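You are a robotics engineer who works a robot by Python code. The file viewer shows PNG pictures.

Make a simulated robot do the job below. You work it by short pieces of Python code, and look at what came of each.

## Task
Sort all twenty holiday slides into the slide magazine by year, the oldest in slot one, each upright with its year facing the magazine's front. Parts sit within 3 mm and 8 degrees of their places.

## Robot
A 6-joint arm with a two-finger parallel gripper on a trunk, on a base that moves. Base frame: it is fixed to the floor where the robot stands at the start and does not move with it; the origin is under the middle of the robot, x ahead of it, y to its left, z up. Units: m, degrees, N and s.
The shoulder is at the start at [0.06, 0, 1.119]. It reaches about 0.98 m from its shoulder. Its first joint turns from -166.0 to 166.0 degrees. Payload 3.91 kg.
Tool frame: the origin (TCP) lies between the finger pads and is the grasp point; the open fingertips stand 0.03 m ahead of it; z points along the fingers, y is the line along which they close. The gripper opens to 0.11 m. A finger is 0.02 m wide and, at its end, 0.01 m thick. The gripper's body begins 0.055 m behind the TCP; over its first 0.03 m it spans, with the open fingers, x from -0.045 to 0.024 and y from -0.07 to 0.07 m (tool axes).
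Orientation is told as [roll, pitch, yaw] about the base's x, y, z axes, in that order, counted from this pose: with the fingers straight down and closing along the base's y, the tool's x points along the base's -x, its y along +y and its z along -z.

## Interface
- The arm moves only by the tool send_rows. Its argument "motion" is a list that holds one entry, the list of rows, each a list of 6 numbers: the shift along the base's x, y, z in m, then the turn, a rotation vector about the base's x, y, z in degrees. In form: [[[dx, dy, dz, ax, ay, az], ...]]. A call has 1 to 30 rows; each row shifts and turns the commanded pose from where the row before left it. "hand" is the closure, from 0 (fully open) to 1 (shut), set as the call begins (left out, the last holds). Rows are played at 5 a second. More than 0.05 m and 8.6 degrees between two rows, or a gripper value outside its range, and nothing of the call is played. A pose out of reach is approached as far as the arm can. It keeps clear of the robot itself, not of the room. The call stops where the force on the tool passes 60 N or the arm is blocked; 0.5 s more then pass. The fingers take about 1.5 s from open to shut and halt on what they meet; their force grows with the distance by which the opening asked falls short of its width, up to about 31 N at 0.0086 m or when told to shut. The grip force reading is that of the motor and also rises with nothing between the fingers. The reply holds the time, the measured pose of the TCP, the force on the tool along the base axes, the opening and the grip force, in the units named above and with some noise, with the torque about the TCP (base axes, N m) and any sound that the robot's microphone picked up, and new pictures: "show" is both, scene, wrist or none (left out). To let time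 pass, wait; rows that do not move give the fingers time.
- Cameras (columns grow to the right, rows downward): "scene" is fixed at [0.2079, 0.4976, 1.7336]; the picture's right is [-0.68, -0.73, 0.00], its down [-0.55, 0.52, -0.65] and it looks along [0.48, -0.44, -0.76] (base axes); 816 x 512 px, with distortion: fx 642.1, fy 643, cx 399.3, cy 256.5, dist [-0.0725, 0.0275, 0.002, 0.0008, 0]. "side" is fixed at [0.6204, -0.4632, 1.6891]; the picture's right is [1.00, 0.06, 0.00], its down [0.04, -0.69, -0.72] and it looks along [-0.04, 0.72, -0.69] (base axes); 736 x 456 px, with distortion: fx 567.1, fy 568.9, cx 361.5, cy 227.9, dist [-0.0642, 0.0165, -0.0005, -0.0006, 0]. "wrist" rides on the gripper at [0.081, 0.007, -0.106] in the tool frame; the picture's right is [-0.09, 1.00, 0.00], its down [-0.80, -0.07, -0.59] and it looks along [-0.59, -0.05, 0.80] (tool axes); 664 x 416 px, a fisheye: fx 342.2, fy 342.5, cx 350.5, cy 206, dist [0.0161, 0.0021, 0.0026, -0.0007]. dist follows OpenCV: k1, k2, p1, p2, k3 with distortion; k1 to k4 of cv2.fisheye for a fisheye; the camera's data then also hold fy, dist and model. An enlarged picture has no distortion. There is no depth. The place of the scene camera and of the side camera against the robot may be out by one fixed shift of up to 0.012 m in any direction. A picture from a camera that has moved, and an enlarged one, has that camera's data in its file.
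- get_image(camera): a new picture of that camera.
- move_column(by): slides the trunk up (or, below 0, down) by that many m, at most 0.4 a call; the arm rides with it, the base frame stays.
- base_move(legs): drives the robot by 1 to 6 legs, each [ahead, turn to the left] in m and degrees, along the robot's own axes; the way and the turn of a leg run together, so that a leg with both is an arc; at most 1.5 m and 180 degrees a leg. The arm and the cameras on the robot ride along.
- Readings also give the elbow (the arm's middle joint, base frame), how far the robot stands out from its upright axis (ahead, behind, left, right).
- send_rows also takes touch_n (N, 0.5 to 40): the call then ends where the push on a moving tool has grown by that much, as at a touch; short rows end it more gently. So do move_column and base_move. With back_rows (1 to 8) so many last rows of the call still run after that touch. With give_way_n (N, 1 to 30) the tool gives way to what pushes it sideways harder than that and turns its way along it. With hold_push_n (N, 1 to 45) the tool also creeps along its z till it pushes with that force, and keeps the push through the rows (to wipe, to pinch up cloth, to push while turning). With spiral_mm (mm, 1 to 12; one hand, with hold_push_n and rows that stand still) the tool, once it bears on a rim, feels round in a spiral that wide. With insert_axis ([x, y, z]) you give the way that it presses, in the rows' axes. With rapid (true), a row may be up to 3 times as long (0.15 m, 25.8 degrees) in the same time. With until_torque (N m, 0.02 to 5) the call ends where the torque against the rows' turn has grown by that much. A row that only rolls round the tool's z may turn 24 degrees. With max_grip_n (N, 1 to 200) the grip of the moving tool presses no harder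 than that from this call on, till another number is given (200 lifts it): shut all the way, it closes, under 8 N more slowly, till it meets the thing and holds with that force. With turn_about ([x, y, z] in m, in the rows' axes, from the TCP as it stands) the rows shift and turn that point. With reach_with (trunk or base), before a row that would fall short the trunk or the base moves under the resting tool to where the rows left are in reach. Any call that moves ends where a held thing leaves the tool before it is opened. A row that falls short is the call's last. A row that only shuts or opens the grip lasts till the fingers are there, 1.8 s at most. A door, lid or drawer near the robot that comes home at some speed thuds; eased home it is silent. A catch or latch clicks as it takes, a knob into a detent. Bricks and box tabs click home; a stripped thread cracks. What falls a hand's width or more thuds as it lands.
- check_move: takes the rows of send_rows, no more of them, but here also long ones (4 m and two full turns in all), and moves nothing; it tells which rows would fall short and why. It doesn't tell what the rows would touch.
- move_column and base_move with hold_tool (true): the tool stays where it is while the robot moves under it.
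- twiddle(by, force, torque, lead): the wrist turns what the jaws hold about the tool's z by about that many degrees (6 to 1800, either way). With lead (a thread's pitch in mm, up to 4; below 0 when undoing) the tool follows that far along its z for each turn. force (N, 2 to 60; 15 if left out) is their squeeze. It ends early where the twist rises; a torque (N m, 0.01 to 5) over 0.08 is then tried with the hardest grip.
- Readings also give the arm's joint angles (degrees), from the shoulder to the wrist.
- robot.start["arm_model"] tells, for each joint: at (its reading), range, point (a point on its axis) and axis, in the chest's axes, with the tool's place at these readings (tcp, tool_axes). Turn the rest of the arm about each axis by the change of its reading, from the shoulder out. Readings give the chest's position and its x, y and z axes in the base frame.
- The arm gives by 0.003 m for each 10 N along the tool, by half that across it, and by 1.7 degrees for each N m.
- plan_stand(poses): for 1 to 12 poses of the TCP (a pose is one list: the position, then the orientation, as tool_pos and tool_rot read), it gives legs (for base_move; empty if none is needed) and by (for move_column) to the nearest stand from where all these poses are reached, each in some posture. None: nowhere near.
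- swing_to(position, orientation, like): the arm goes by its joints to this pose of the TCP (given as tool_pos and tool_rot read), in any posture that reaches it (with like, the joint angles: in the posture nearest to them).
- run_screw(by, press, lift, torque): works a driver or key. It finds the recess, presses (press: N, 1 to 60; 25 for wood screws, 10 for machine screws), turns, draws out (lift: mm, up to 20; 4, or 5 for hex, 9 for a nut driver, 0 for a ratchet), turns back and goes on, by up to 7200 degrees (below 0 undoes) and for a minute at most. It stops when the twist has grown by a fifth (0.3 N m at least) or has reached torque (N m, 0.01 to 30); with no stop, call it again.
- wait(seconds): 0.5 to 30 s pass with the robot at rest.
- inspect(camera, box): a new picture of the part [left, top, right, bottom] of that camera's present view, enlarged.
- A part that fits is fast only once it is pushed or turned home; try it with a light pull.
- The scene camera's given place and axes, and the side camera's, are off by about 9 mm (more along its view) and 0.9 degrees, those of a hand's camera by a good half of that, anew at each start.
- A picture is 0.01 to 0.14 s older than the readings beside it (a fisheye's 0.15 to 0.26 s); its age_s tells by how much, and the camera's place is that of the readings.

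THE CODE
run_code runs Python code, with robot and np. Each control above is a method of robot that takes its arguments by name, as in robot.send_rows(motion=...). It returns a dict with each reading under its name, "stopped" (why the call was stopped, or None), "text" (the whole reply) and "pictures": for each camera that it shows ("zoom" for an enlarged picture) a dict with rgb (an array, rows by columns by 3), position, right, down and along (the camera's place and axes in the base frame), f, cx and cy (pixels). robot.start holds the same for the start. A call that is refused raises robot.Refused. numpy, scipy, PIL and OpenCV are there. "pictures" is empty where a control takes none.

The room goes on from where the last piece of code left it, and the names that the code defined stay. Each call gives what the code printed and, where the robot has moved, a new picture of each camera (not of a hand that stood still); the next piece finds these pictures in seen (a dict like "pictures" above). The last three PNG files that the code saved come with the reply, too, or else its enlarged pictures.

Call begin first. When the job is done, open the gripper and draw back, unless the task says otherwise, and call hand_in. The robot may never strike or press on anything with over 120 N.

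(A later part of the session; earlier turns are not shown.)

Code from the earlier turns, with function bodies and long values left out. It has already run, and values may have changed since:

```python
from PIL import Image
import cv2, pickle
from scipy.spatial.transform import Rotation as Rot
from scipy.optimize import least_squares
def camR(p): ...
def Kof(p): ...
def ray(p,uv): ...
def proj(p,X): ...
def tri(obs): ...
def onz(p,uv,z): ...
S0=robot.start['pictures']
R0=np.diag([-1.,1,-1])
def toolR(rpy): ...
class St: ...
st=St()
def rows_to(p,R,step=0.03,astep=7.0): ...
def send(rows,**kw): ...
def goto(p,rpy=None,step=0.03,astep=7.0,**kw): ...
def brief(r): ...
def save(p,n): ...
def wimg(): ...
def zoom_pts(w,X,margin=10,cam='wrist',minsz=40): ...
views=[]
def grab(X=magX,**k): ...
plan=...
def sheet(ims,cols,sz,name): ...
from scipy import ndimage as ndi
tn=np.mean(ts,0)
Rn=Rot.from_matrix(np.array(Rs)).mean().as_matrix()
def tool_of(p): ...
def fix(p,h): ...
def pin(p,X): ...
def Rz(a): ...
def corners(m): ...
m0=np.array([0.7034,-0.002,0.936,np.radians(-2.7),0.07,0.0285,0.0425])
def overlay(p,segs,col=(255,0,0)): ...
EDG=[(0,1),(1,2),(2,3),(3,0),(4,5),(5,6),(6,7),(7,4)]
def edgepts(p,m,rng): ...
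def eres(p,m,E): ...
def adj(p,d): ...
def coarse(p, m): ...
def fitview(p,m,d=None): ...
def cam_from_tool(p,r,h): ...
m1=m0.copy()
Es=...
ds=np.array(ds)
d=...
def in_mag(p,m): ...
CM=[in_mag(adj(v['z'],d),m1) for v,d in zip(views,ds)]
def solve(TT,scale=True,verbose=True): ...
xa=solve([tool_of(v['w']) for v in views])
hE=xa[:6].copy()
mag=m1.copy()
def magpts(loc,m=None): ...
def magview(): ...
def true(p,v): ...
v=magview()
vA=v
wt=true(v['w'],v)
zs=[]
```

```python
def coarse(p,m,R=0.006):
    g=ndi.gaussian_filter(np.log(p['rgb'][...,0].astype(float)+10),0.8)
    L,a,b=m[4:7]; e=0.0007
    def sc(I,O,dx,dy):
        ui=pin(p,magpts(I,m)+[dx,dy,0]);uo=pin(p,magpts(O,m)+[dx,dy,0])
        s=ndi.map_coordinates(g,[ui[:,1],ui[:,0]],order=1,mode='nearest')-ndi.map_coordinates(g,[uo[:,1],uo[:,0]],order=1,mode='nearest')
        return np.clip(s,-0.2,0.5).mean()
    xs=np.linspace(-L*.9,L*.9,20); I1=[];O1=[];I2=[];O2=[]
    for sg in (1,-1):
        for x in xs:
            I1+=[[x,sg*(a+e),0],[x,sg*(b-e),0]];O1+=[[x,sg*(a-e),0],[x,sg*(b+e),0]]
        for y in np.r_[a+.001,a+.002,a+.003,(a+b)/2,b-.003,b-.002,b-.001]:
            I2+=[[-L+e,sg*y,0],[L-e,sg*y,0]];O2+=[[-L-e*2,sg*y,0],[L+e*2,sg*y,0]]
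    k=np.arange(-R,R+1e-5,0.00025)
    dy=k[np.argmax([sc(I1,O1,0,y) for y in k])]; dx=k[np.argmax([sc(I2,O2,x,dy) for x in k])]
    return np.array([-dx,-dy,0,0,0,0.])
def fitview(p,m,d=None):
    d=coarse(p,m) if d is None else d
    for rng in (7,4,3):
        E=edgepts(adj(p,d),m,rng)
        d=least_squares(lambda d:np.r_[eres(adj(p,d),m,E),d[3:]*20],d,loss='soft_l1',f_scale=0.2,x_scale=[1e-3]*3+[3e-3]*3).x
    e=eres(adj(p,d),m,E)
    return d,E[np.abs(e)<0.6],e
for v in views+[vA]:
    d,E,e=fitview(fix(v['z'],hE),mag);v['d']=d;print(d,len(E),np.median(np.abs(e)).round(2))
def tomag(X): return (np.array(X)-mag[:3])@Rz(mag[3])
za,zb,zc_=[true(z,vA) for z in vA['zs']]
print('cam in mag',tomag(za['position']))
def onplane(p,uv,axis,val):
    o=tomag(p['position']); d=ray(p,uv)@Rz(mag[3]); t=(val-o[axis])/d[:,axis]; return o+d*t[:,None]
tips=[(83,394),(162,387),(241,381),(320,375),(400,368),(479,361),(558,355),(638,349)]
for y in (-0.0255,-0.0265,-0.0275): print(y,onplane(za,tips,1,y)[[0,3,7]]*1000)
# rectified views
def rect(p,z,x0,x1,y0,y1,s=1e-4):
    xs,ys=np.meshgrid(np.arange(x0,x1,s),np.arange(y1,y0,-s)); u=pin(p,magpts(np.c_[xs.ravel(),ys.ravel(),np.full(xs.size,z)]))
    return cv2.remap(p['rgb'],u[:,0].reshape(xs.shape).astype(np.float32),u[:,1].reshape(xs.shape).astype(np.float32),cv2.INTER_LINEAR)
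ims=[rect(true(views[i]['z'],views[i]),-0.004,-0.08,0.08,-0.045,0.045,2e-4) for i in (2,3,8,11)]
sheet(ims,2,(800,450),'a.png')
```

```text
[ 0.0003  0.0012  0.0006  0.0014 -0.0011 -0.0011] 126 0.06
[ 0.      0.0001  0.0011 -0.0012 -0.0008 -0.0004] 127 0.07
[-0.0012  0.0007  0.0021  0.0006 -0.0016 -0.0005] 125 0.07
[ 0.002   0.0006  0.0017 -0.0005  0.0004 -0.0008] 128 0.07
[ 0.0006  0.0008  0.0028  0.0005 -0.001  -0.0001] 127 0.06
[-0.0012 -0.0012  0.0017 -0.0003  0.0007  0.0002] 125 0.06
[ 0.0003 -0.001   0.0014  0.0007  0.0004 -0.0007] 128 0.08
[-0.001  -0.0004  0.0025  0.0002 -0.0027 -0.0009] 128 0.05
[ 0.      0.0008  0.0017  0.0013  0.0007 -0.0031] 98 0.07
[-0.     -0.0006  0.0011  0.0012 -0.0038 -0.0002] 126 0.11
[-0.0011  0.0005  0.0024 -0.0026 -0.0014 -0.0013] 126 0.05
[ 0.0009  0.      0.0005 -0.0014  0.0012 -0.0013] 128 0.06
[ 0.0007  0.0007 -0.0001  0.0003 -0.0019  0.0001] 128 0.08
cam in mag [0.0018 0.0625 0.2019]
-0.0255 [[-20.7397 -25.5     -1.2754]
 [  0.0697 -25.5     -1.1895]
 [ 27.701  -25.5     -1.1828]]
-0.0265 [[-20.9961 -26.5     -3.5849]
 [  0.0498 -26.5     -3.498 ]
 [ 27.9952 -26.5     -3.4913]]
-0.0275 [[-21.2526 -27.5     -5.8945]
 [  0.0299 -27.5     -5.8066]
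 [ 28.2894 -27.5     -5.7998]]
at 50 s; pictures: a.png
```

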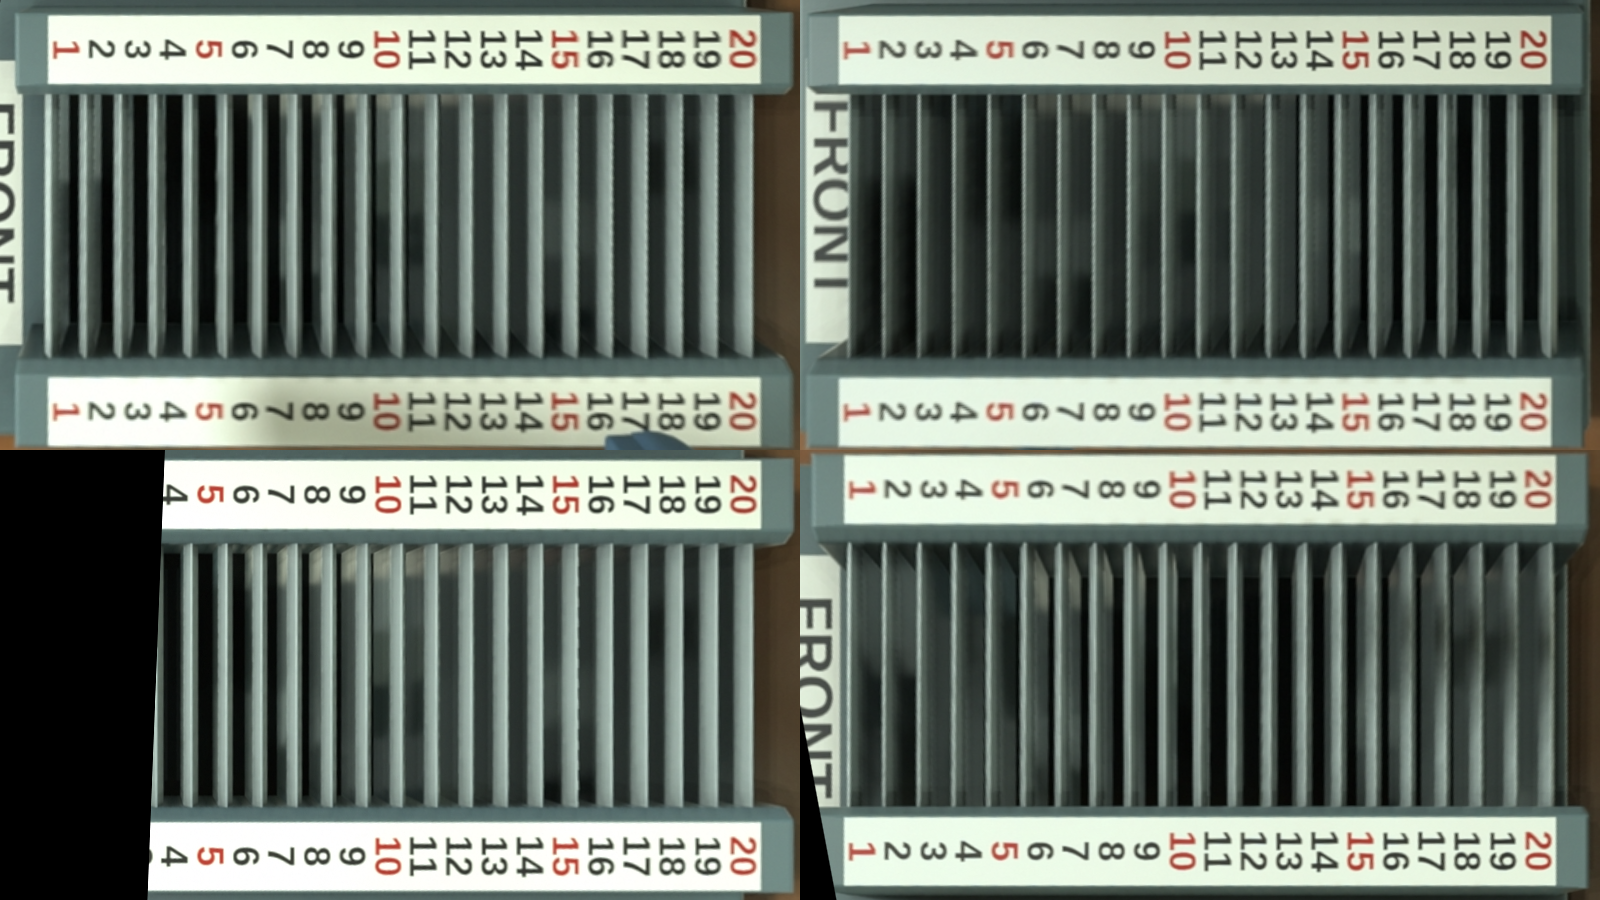

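```python
print('floor',onplane(za,[(210,296),(290,289),(450,277)],1,-0.0265)*1000)
print('slot edges',onplane(za,[(330,340),(382,335),(302,340)],2,-0.012)*1000)
def toolpts(w,loc):
    t,Rt=tool_of(w); return np.array(loc,float).reshape(-1,3)@Rt.T+t
def in_tool(p):
    q=dict(p); q['position']=tn+hE[:3]; q['right'],q['down'],q['along']=(Rn@Rot.from_rotvec(hE[3:6]).as_matrix()).T; return q
w=wimg(); wt=in_tool(w)
fo=[zoom_pts(wt,[[0.01,s*0.055,0.03],[-0.01,s*0.065,0.02]],minsz=60) for s in (-1,1)]
YAW=-92.8
p=magpts([0.0,-0.031,0])[0]
r=goto([p[0],p[1],1.02],[0,0,YAW],hand=1.0); r=send([[0]*6]*8,hand=1.0); brief(r)
fc=zoom_pts(wt,[[0.01,-0.01,0.03],[-0.01,0.01,0.02]],minsz=60)
def box_segs(lo,hi):
    P=np.array([[x,y,z] for x in (lo[0],hi[0]) for y in (lo[1],hi[1]) for z in (lo[2],hi[2])])
    return [(P[i],P[j]) for i in range(8) for j in range(i) if np.sum(P[i]!=P[j])==1]
g=r['finger_gap']/2
sheet([overlay(in_tool(fo[0]),box_segs([-.01,-.065,0.01],[.01,-.055,.03])),overlay(in_tool(fc),box_segs([-.01,-.01-g,0.01],[.01,-g,.03])+box_segs([-.01,g,0.01],[.01,g+.01,.03])),overlay(in_tool(fo[1]),box_segs([-.01,.055,0.01],[.01,.065,.03]))],3,(664,664),'a.png')
```

```text
floor [[ -9.9677 -26.5    -23.9734]
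 [ -2.3397 -26.5    -24.0538]
 [ 12.8292 -26.5    -23.7157]]
slot edges [[  1.1272 -26.8837 -12.    ]
 [  5.8707 -26.8158 -12.    ]
 [ -1.4118 -26.6627 -12.    ]]
pos [0.7017, -0.0292, 1.0221] rot [-0.2, 0.3, -92.5] F [-0.7, 0.4, 0.1] gap 0.0 grip 24.2 cmd [ 0.7012 -0.0315  1.02  ] trunk [-0.544, 0.066]
at 53 s; pictures: scene, wrist, side, a.png
```

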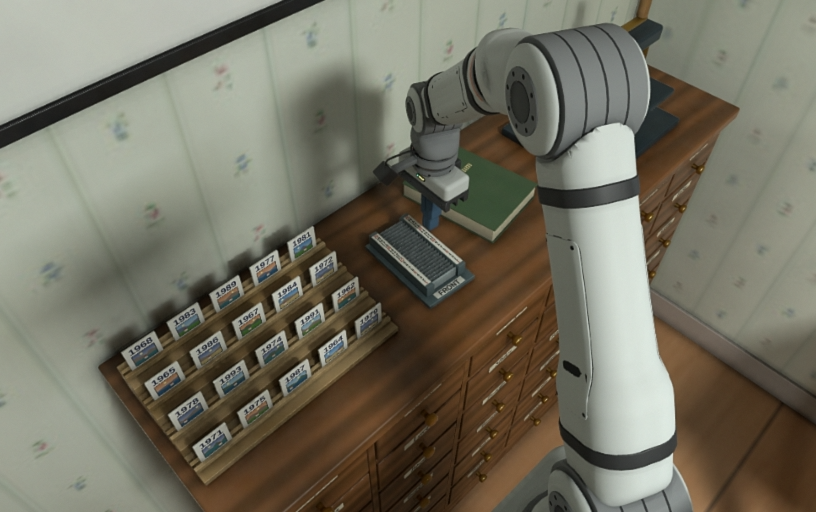

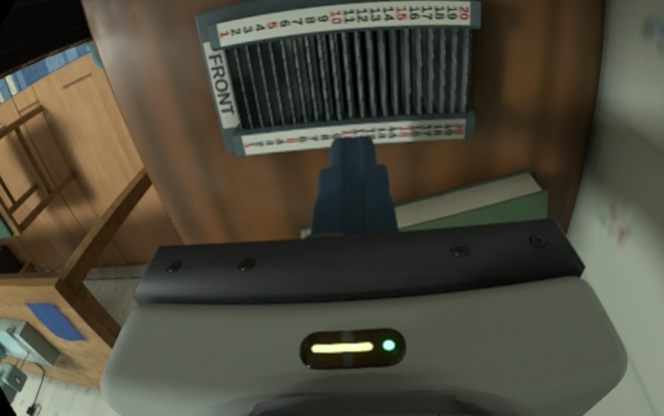

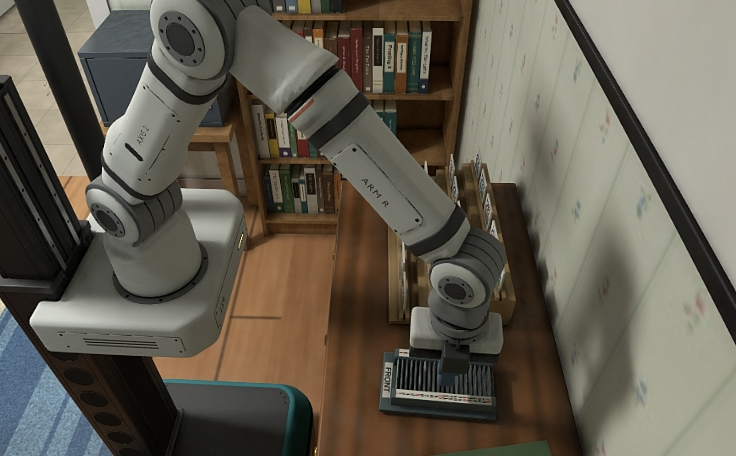

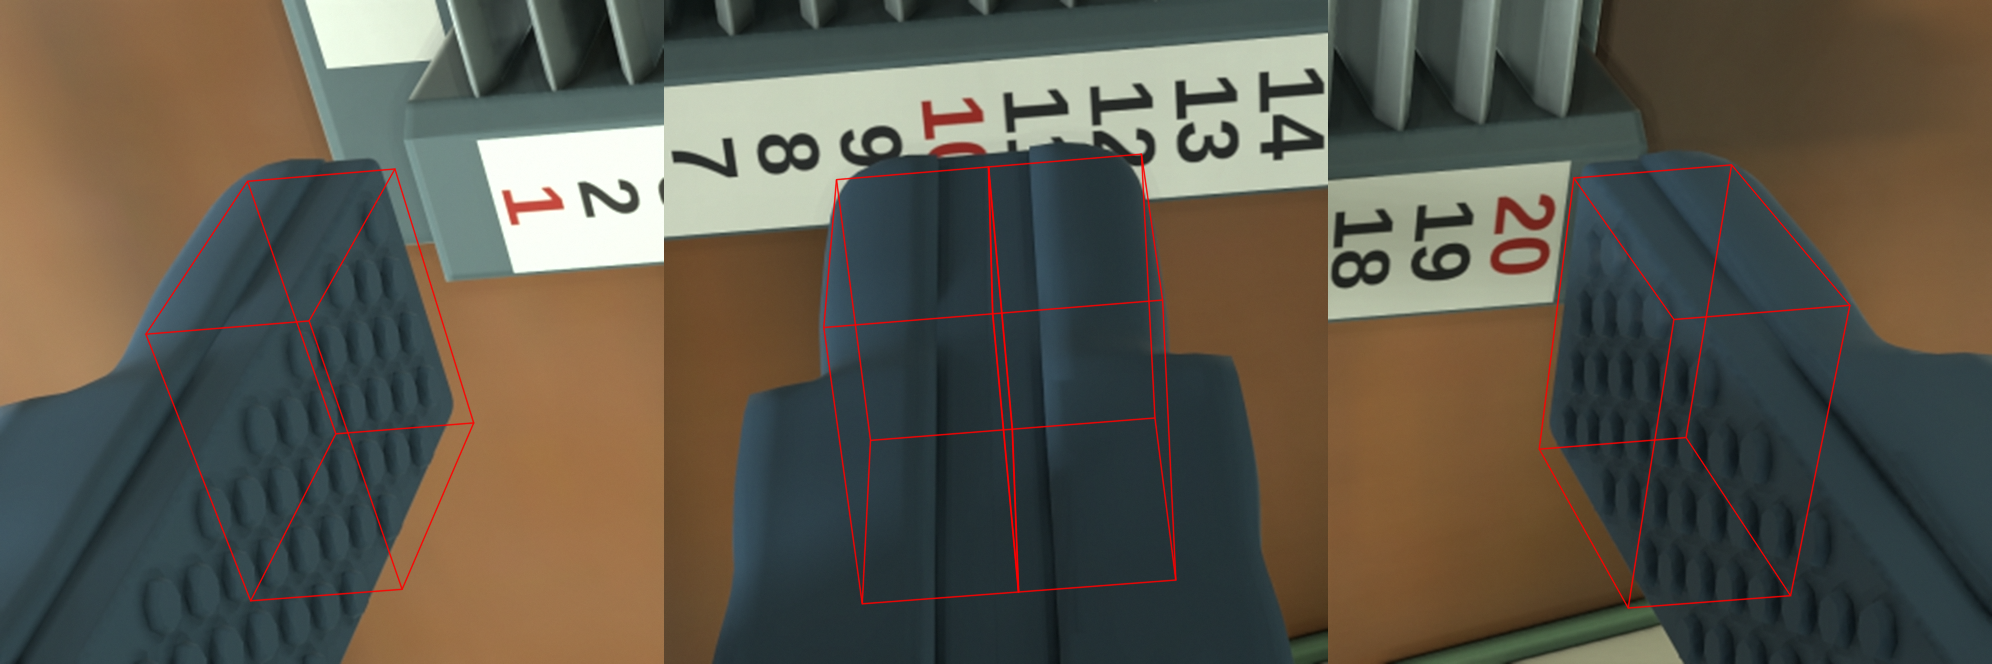

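```python
def tool_true(v):
    t,Rt=tool_of(v['w']); d=v['d']; cp=t+Rt@(tn+hE[:3])
    Rt2=Rot.from_rotvec(d[3:]).as_matrix()@Rt
    return cp+d[:3]-Rt2@(tn+hE[:3]),Rt2
def rpy_of(R): return Rot.from_matrix(R@R0).as_euler('xyz',degrees=True)
def show(v):
    t,Rt=tool_true(v); print('true',(t*1000).round(2),rpy_of(Rt).round(2),'cmd',(st.p*1000).round(2),'read',v['r']['tool_pos'],v['r']['tool_rot'],'cam',(tool_of(v['w'])[0]*1000).round(1),'F',v['r']['ft_force'],v['n'],round(v['e'],2))
p=magpts([0.0,-0.029,0])[0]
goto([p[0],p[1],0.990]); v=magview(); show(v)
r=send([[0,0,-0.001,0,0,0]]*14,touch_n=2.0); brief(r)
v=magview(); show(v); save(v['z'],'a.png')
goto(st.p+[0,0,0.01]); v=magview(); show(v)
```

```text
true [701.28 -27.22 990.67] [ -0.16   0.31 -92.62] cmd [701.28 -29.47 990.  ] read [0.7027, -0.0266, 0.9902] [-0.2, 0.3, -92.5] cam [700.6 -26.3 991. ] F [0.5, -1.1, 0.5] 117 0.08
STOPPED: stopped in row 7: the force on the tool changed by as much as was asked; the commanded pose now lies on the row's line, as far along as the tool got
pos [0.7015, -0.0284, 0.9849] rot [-0.2, 0.3, -92.5] F [-0.4, -0.6, 0.9] gap 0.0 grip 24.1 cmd [ 0.7015 -0.0284  0.9849] trunk [-0.544, 0.066]
true [701.26 -28.01 984.67] [ -0.15   0.28 -92.62] cmd [701.5 -28.4 984.9] read [0.7015, -0.0284, 0.9849] [-0.2, 0.3, -92.6] cam [701.  -28.1 984.6] F [0.3, 0.8, 0.1] 114 0.07
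true [701.11 -27.33 995.55] [ -0.14   0.29 -92.62] cmd [701.5 -28.4 994.9] read [0.7015, -0.0278, 0.9956] [-0.2, 0.3, -92.5] cam [700.8 -27.4 995.4] F [-0.1, -0.6, -0.5] 117 0.09
at 58 s; pictures: scene, wrist, side, a.png
```

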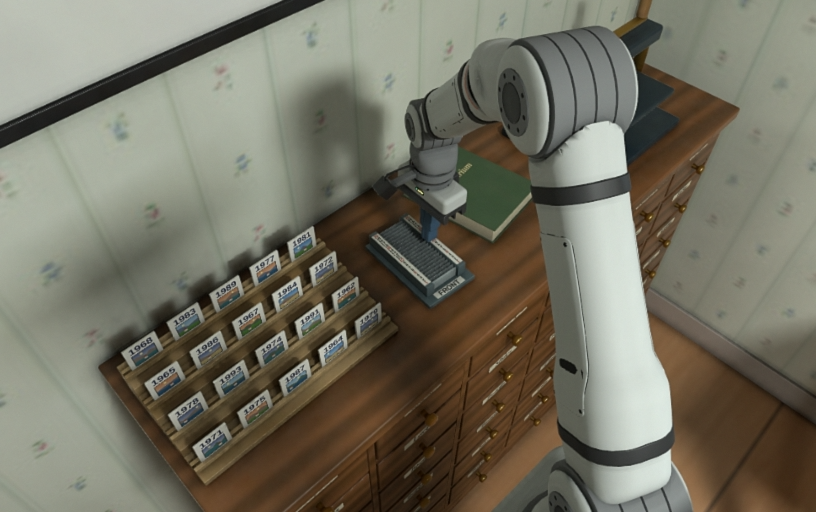

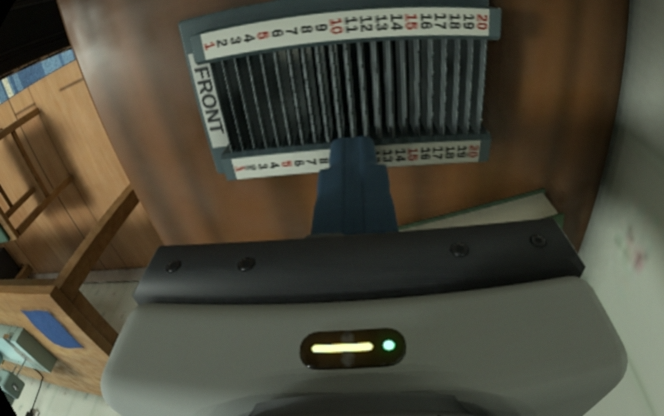

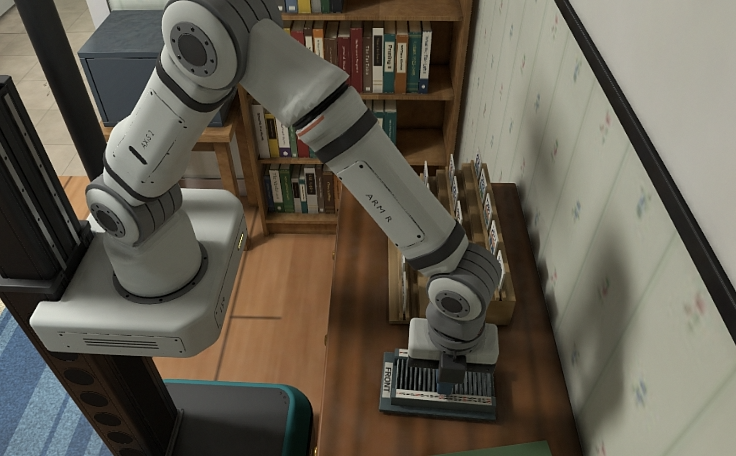

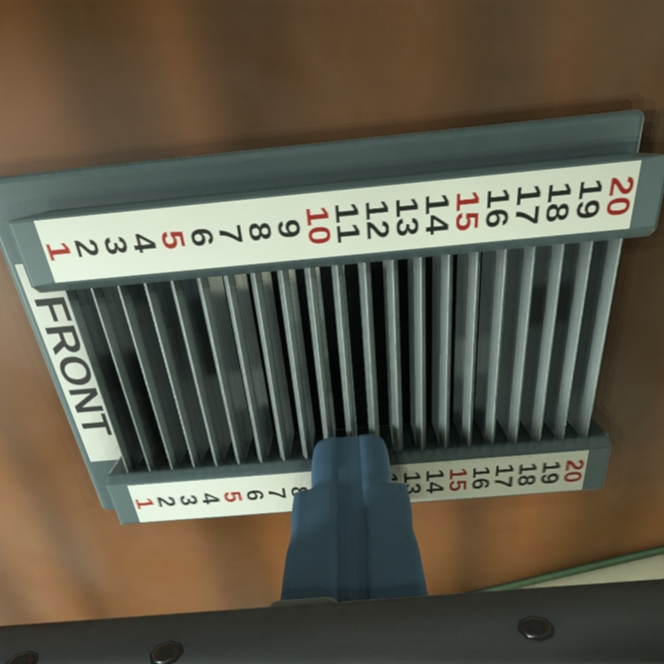

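```python
goto(st.p+[0,0,-0.008]); 
r=send([[0,0,-0.0005,0,0,0]]*20,touch_n=4.0); brief(r)
r=robot.wait(seconds=1.5); brief(r)
v=magview(); show(v)
z=zoom_pts(seen['scene'],[[0.70,-0.03,0.95]],cam='scene',minsz=110); save(z,'a.png')
goto(st.p+[0,0,0.01]); v=magview(); show(v)
```

```text
STOPPED: stopped in row 11: the force on the tool changed by as much as was asked; the commanded pose now lies on the row's line, as far along as the tool got
pos [0.7043, -0.0293, 0.9848] rot [-0.2, 0.2, -92.5] F [-0.7, -1.0, 0.7] gap 0.0 grip 23.7 cmd [ 0.7043 -0.0293  0.9848] trunk [-0.544, 0.066]
pos [0.7028, -0.0259, 0.9853] rot [-0.2, 0.3, -92.5] F [0.3, 0.5, 0.3] gap 0.0 grip 25.0 cmd [ 0.7043 -0.0293  0.9848] trunk [-0.544, 0.066]
true [702.81 -26.62 984.68] [ -0.14   0.3  -92.62] cmd [704.3 -29.3 984.8] read [0.7028, -0.0259, 0.9853] [-0.2, 0.3, -92.5] cam [702.6 -26.7 985.6] F [-1.1, 0.5, 0.9] 117 0.09
true [702.59 -27.49 994.01] [ -0.13   0.28 -92.62] cmd [704.3 -29.3 994.8] read [0.7023, -0.0269, 0.9934] [-0.2, 0.3, -92.5] cam [702.2 -26.4 994.8] F [-0.1, -0.9, -0.5] 118 0.08
at 65 s; pictures: scene, wrist, side, a.png
```

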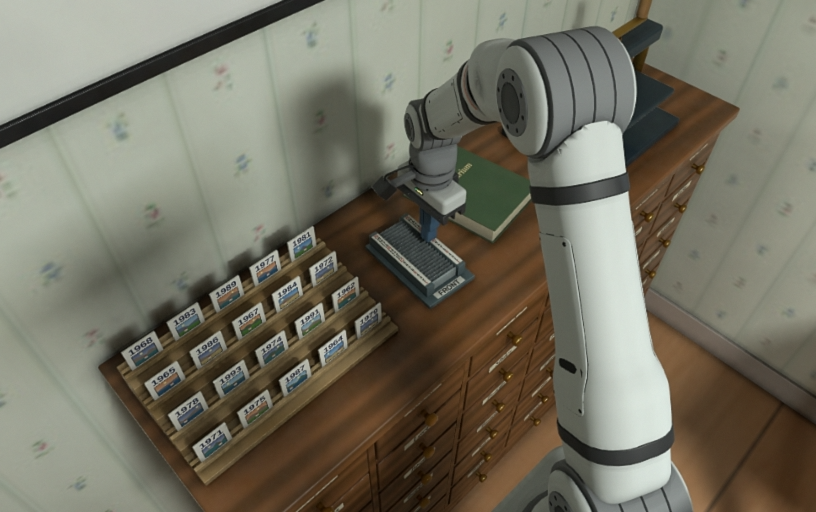

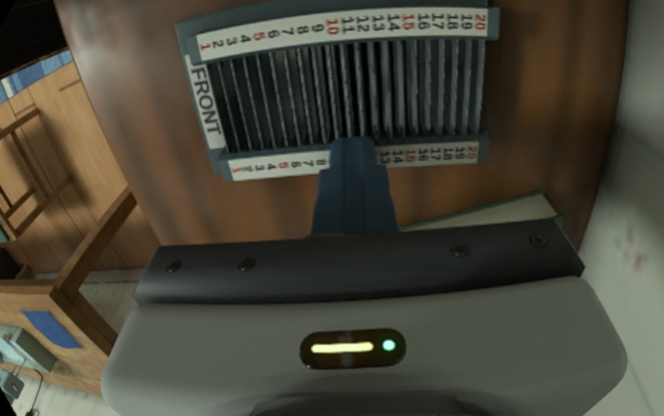

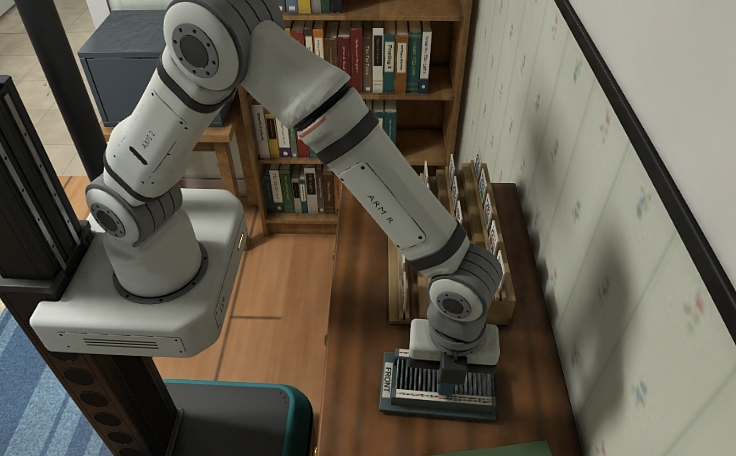

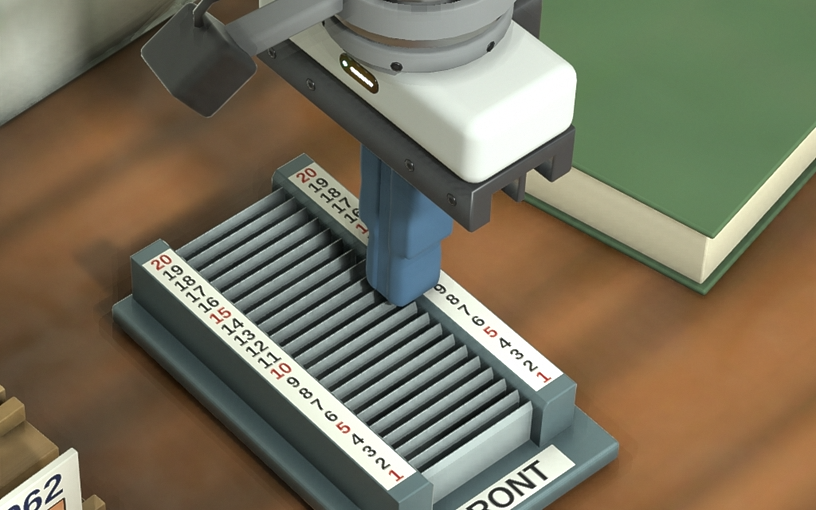

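```python
allv=views+[vA]
CM=[in_mag(true(v['z'],v),mag) for v in allv]
TT=[]
for v in allv:
    t,Rt=tool_of(v['w']); TT.append(((t+np.array(v['r']['tool_pos']))/2, Rot.from_matrix(np.array([Rt,toolR(v['r']['tool_rot'])])).mean().as_matrix()))
# camera at contact, in magazine frame
Rt_c=toolR([-0.14,0.3,-92.62]); c_c=tomag(np.array([0.70281,-0.02662,0.98468])+Rt_c@(tn+hE[:3])); Rc_c=Rz(mag[3]).T@Rt_c@Rn@Rot.from_rotvec(hE[3:6]).as_matrix()
def solve2(wt):
    def f(x):
        out=[];Rm=Rz(x[9]);Rh=Rn@Rot.from_rotvec(x[3:6]).as_matrix()
        for (t,Rt),(c,Rc) in zip(TT,CM):
            Rt2=Rm@Rc@Rh.T; t2=x[6:9]+Rm@c*x[10]-Rt2@(tn+x[:3])
            out.append(np.r_[(t2-t)*1000/0.6,Rot.from_matrix(Rt2@Rt.T).as_rotvec(degrees=True)/0.07])
        tz=(c_c*x[10]-Rc_c@Rh.T@(tn+x[:3]))[2]
        return np.r_[np.ravel(out),wt*(tz-0.030)*1000]
    s=least_squares(f,np.r_[hE,mag[:4],1],x_scale=1e-3)
    print('h',s.x[:3]*1000,np.degrees(s.x[3:6]),'mag',s.x[6:9],np.degrees(s.x[9]),'scale',s.x[10],'touch',s.fun[-1]/wt,'rms',np.sqrt((s.fun[:-1].reshape(-1,6)**2).mean(0))*[.6,.6,.6,.07,.07,.07])
    return s.x
solve2(1e-3);x=solve2(2.0)
hE_old=hE.copy();mag_old=mag.copy()
hE=x[:6].copy(); SC=x[10]; mag=np.r_[x[6:10],mag_old[4:7]*SC]; print(mag, 'pitch',7*SC,'inner',53*SC,'depth',24*SC)
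sheet([overlay(in_tool(fo[0]),box_segs([-.01,-.065,0.01],[.01,-.055,.03])),overlay(in_tool(fc),box_segs([-.01,-.01-g,0.01],[.01,-g,.03])+box_segs([-.01,g,0.01],[.01,g+.01,.03])),overlay(in_tool(fo[1]),box_segs([-.01,.055,0.01],[.01,.065,.03]))],3,(664,664),'a.png')
```

```text
h [ -2.2378  -2.7712 -15.5295] [0.2506 0.3653 0.2981] mag [ 0.703  -0.0003  0.9554] -2.820084097096485 scale 0.9754511051818523 touch -0.48817731359576677 rms [0.3787 0.4603 0.3088 0.058  0.0619 0.027 ]
h [ -2.2507  -2.7817 -15.1423] [0.2506 0.3659 0.2972] mag [ 0.703  -0.0003  0.955 ] -2.8190068414358205 scale 0.9756101175628311 touch -0.07638999093724508 rms [0.3865 0.4561 0.3109 0.0579 0.062  0.027 ]
[ 0.703  -0.0003  0.955  -0.0492  0.0683  0.0281  0.0413] pitch 6.829270822939818 inner 51.70733623083005 depth 23.414642821507947
at 65 s; pictures: a.png
```

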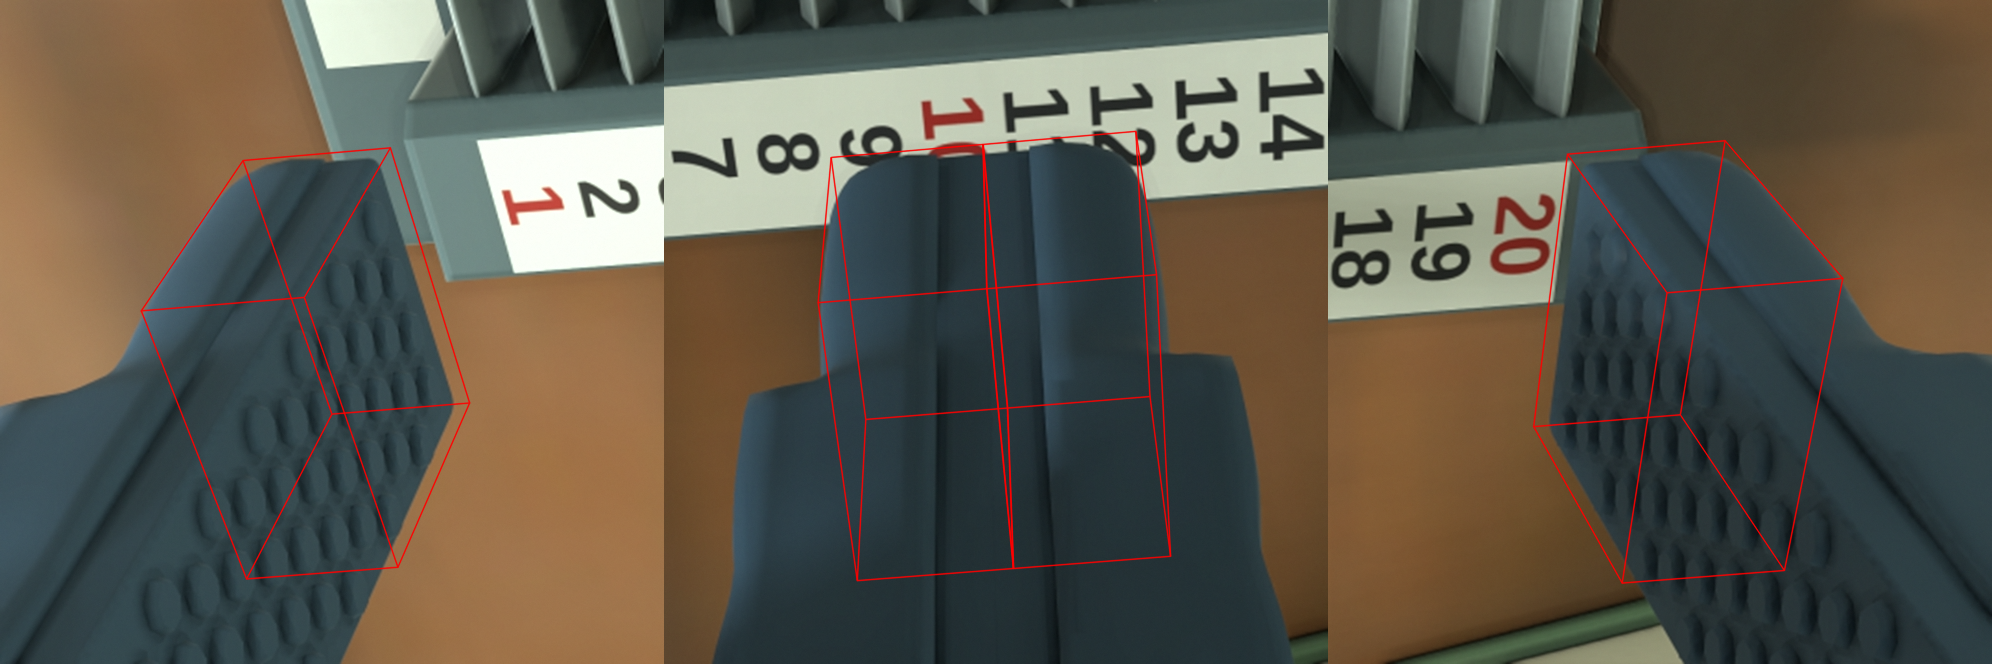

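```python
goto([0.70,-0.02,1.13],hand=0.0)
print(robot.check_move(motion=[rows_to([0.62,0.20,1.13],toolR([0,-30,0]))])['text'])
rv=[]
rackX=np.array([[x,y,z] for x,z in ((0.645,0.93),(0.80,1.045)) for y in (-0.11,0.11)])
for y in (0.20,0.30,0.40):
    r=goto([0.62,y,1.13],[0,-30,0])
    if r['stopped']: break
    r=robot.wait(seconds=0.6); w=wimg()
    z=zoom_pts(fix(w,hE),rackX+[0,y,0],margin=0)
    rv.append(dict(r=r,w=w,z=z)); brief(r)
for v,n in zip(rv,'abc'): Image.fromarray(cv2.resize(v['z']['rgb'],None,fx=1.5,fy=1.5,interpolation=cv2.INTER_CUBIC)).save(n+'.png')
```

```text
every row is in reach
pos [0.6202, 0.2, 1.13] rot [0.5, -30.0, -0.5] F [0.0, 0.0, -0.9] gap 0.1101 grip 0.1 cmd [0.62 0.2  1.13] trunk [-0.544, 0.066]
pos [0.6184, 0.3027, 1.1302] rot [0.4, -29.9, -0.5] F [0.7, -0.1, 0.2] gap 0.1101 grip 0.1 cmd [0.62 0.3  1.13] trunk [-0.544, 0.066]
pos [0.6163, 0.4021, 1.131] rot [0.2, -30.0, -0.4] F [-0.1, 0.6, -0.5] gap 0.1101 grip 0.1 cmd [0.62 0.4  1.13] trunk [-0.544, 0.066]
at 74 s; pictures: scene, wrist, side, a.png, b.png, c.png
```

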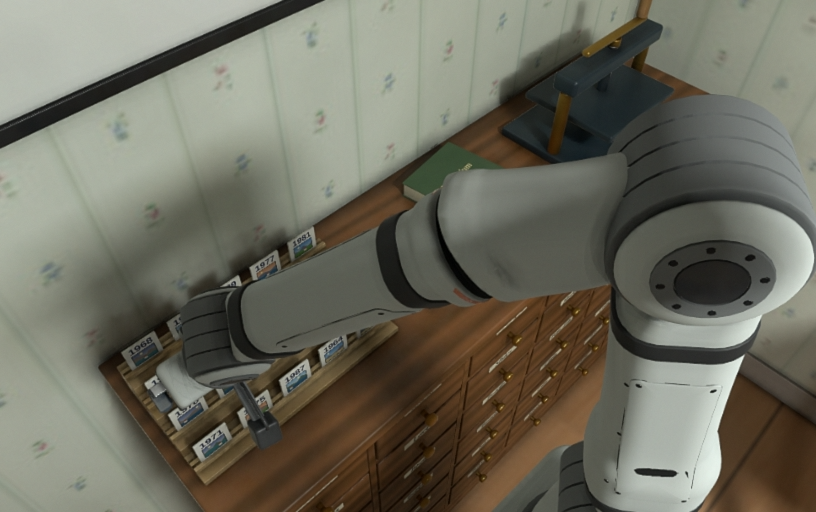

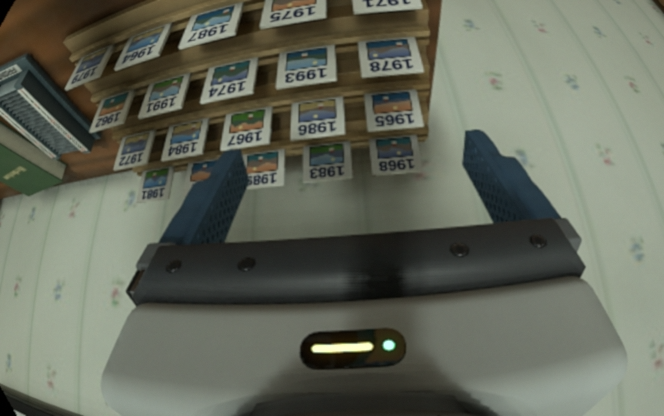

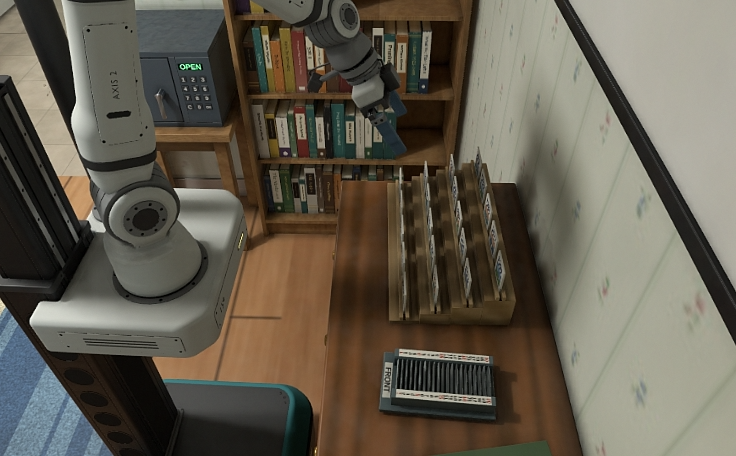

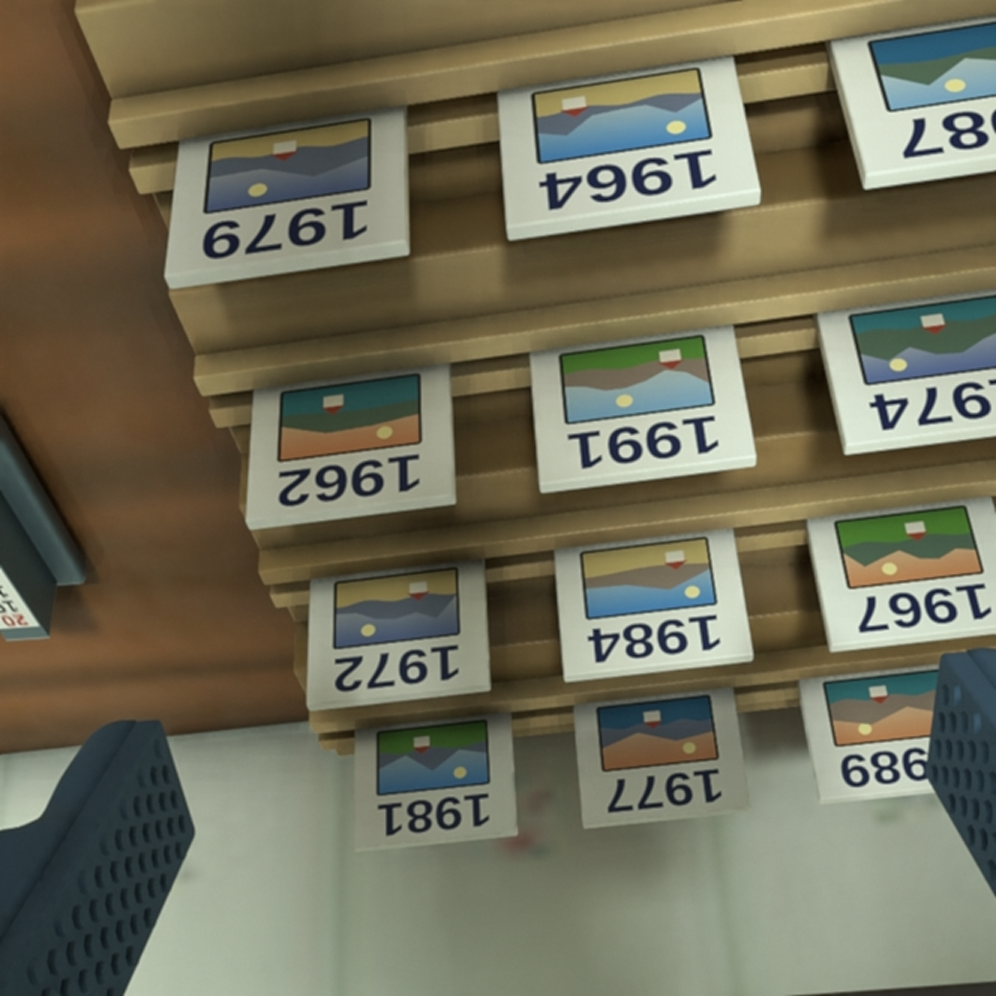

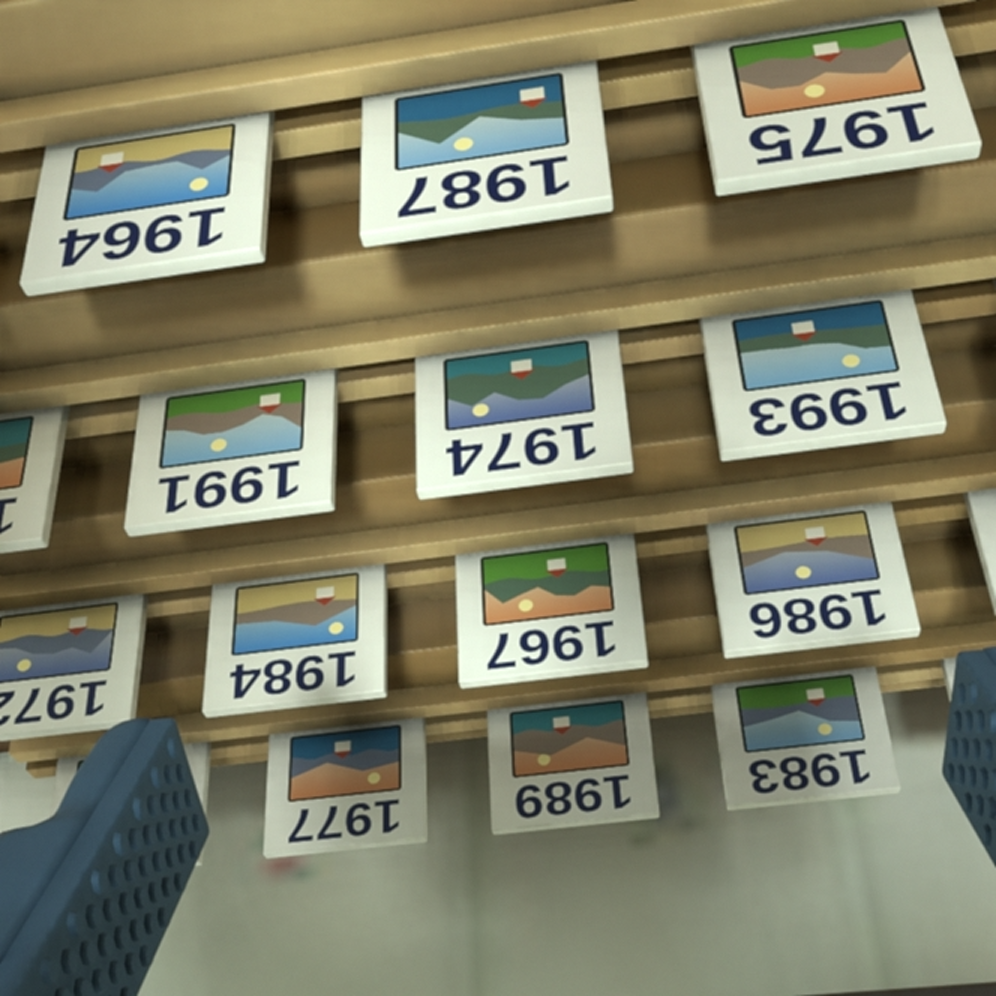

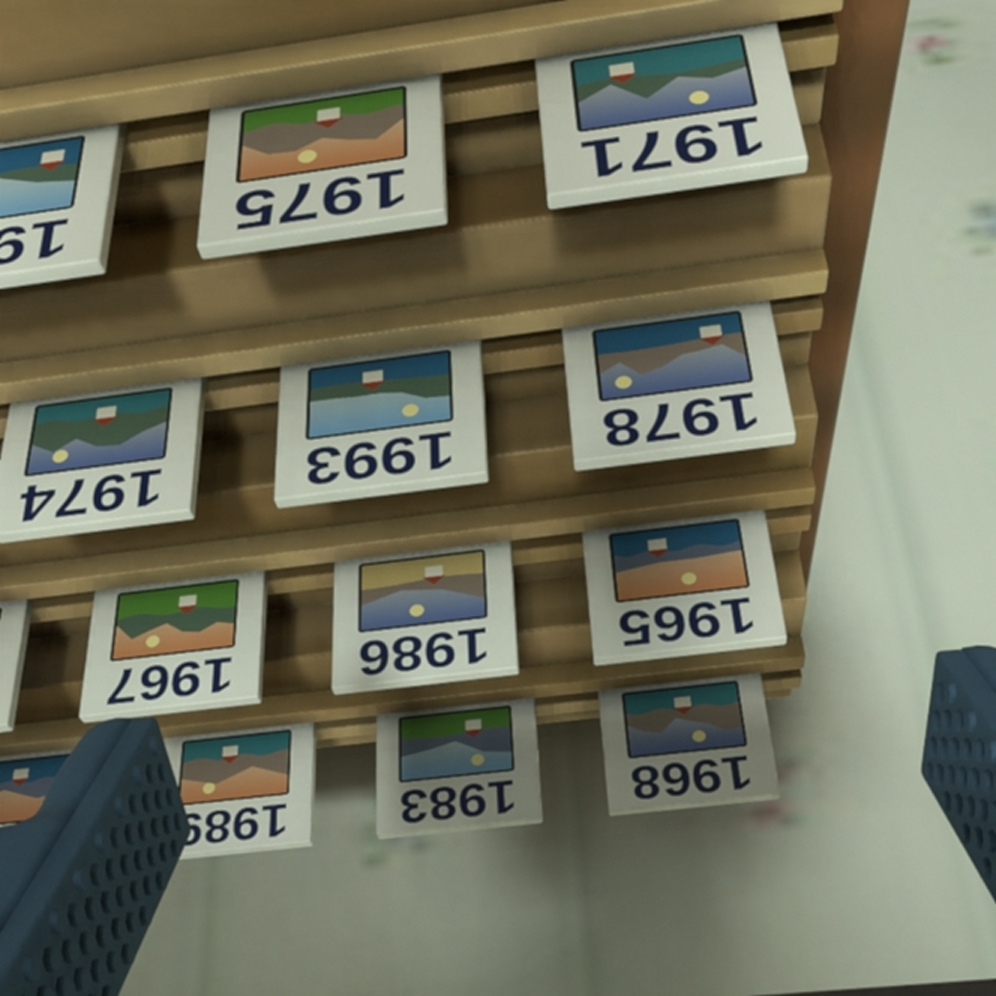

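```python
grid=[[1979,1964,1987,1975,1971],[1962,1991,1974,1993,1978],[1972,1984,1967,1986,1965],[1981,1977,1989,1983,1968]]
where={y:(i,j) for i,row in enumerate(grid) for j,y in enumerate(row)}
order=sorted(where); print(order,len(order))
obs=[{1979:[(168,289),(409,255)],1964:[(508,241),(760,205)],1962:[(249,530),(456,504)],1991:[(541,493),(755,466)],1972:[(309,712),(491,691)],1984:[(565,683),(752,661)],1981:[(356,851),(517,835)],1977:[(583,828),(749,811)]},
{1964:[(26,296),(265,262)],1987:[(364,248),(612,211)],1975:[(717,196),(980,157)],1991:[(128,537),(335,511)],1974:[(419,500),(633,473)],1993:[(723,461),(945,431)],1984:[(205,717),(387,697)],1967:[(461,688),(648,667)],1986:[(727,658),(919,635)],1977:[(265,859),(427,842)],1989:[(493,835),(659,818)],1983:[(728,810),(899,793)]},
{1975:[(202,260),(447,224)],1971:[(549,210),(807,171)],1993:[(277,508),(487,482)],1978:[(576,471),(795,443)],1967:[(82,723),(262,703)],1986:[(335,695),(519,674)],1965:[(595,666),(786,643)],1983:[(378,839),(541,823)],1968:[(610,816),(778,799)]}]
def rackpt(k,i,j,loc): return k[:3]+(np.array([i*k[4],j*k[5],i*k[6]])+np.array(loc,float).reshape(-1,3))@Rz(k[3]).T
def f(x):
    out=[]
    for n,(v,o) in enumerate(zip(rv,obs)):
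        p=adj(fix(v['z'],hE),x[8+6*n:14+6*n])
        for y,uv in o.items():
            out.append((pin(p,rackpt(x,*where[y],[[0.0016,-x[7]/2,0],[0.0016,x[7]/2,0]]))-((np.array(uv)+.5)/1.5-.5)).ravel()/0.6)
    return np.r_[np.concatenate(out),(x[8:].reshape(-1,6)/([0.0006]*3+[0.001]*3)).ravel()]
s=least_squares(f,np.r_[0.65,0.155,0.985,0.03,0.05,0.07,0.02,0.05,np.zeros(18)],x_scale=1e-3)
print(s.x[:8],np.degrees(s.x[3]),np.abs(s.fun[:-18]).max()*.6,s.fun[:-18].std()*.6);print(s.x[8:].reshape(-1,6))
rk=s.x[:8].copy()
# table's back edge and wall
p=fix(rv[0]['z'],hE); print('table back',onz(p,np.array([(10,752),(300,722)])/1.5,0.921))
print([rackpt(rk,i,j,[0,0,0])[0] for i,j in ((0,0),(0,4),(3,0),(3,4))])
```

```text
[1962, 1964, 1965, 1967, 1968, 1971, 1972, 1974, 1975, 1977, 1978, 1979, 1981, 1983, 1984, 1986, 1987, 1989, 1991, 1993] 20
[0.6421 0.1552 0.9815 0.0316 0.0498 0.0698 0.0179 0.0496] 1.8080986329258646 1.1154821034685938 0.3909229618246046
[[-0.0004  0.0006 -0.0003 -0.0002 -0.      0.0008]
 [ 0.0007 -0.0011  0.0001 -0.0003 -0.0002 -0.001 ]
 [-0.0003  0.0006  0.0002  0.0005  0.0003  0.0003]]
table back [[ 0.8904 -0.0386  0.921 ]
 [ 0.8887  0.0885  0.921 ]]
[array([0.6421, 0.1552, 0.9815]), array([0.6332, 0.4343, 0.9815]), array([0.7913, 0.1599, 1.0351]), array([0.7825, 0.439 , 1.0351])]
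at 74 s; pictures: none, as the robot has not moved
```

```python
# frame on the wall: intersect the planes of its lower edge in both fixed cameras
def plane(p,a,b):
    d=ray(p,[a,b]);n=np.cross(d[0],d[1]);n/=np.linalg.norm(n);return n,n@p['position']
n1,c1=plane(S0['scene'],(0,147),(345,2));n2,c2=plane(S0['side'],(553,0),(735,340))
print('frame',np.linalg.solve(np.array([n1,n2,[0,1,0]]),[c1,c2,0.2]))
RYAW=-90+np.degrees(rk[3]); MYAW=-90+np.degrees(mag[3])
def H(gap): return 1-gap/0.11
top=rackpt(rk,*where[1962],[0,0,0])[0]
goto([0.66,0.28,1.15],[0,0,-30])
goto([top[0],top[1],1.13],[0,0,RYAW],hand=H(0.014))
goto(top+[0,0,0.03+0.012]); r=robot.wait(seconds=0.6); brief(r)
w=wimg(); wf=fix(w,hE)
def slide_segs(c,R,W=0.05,T=0.0032,Hh=0.05):
    return [(c+R@a,c+R@b) for a,b in box_segs([-T/2,-W/2,-Hh],[T/2,W/2,0])]
segs=slide_segs(top,Rz(rk[3]))
z=zoom_pts(wf,np.array(segs).reshape(-1,3),margin=10); zf=fix(z,hE)
sheet([z['rgb'],overlay(zf,segs)],2,(664,664),'a.png')
```

```text
frame [0.9299 0.2    1.268 ]
pos [0.6889, 0.1595, 1.0415] rot [0.1, -0.1, -88.6] F [0.4, 0.1, 0.2] gap 0.0141 grip 0.0 cmd [0.6918 0.1568 1.0413] trunk [-0.544, 0.066]
at 80 s; pictures: scene, wrist, side, a.png
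```

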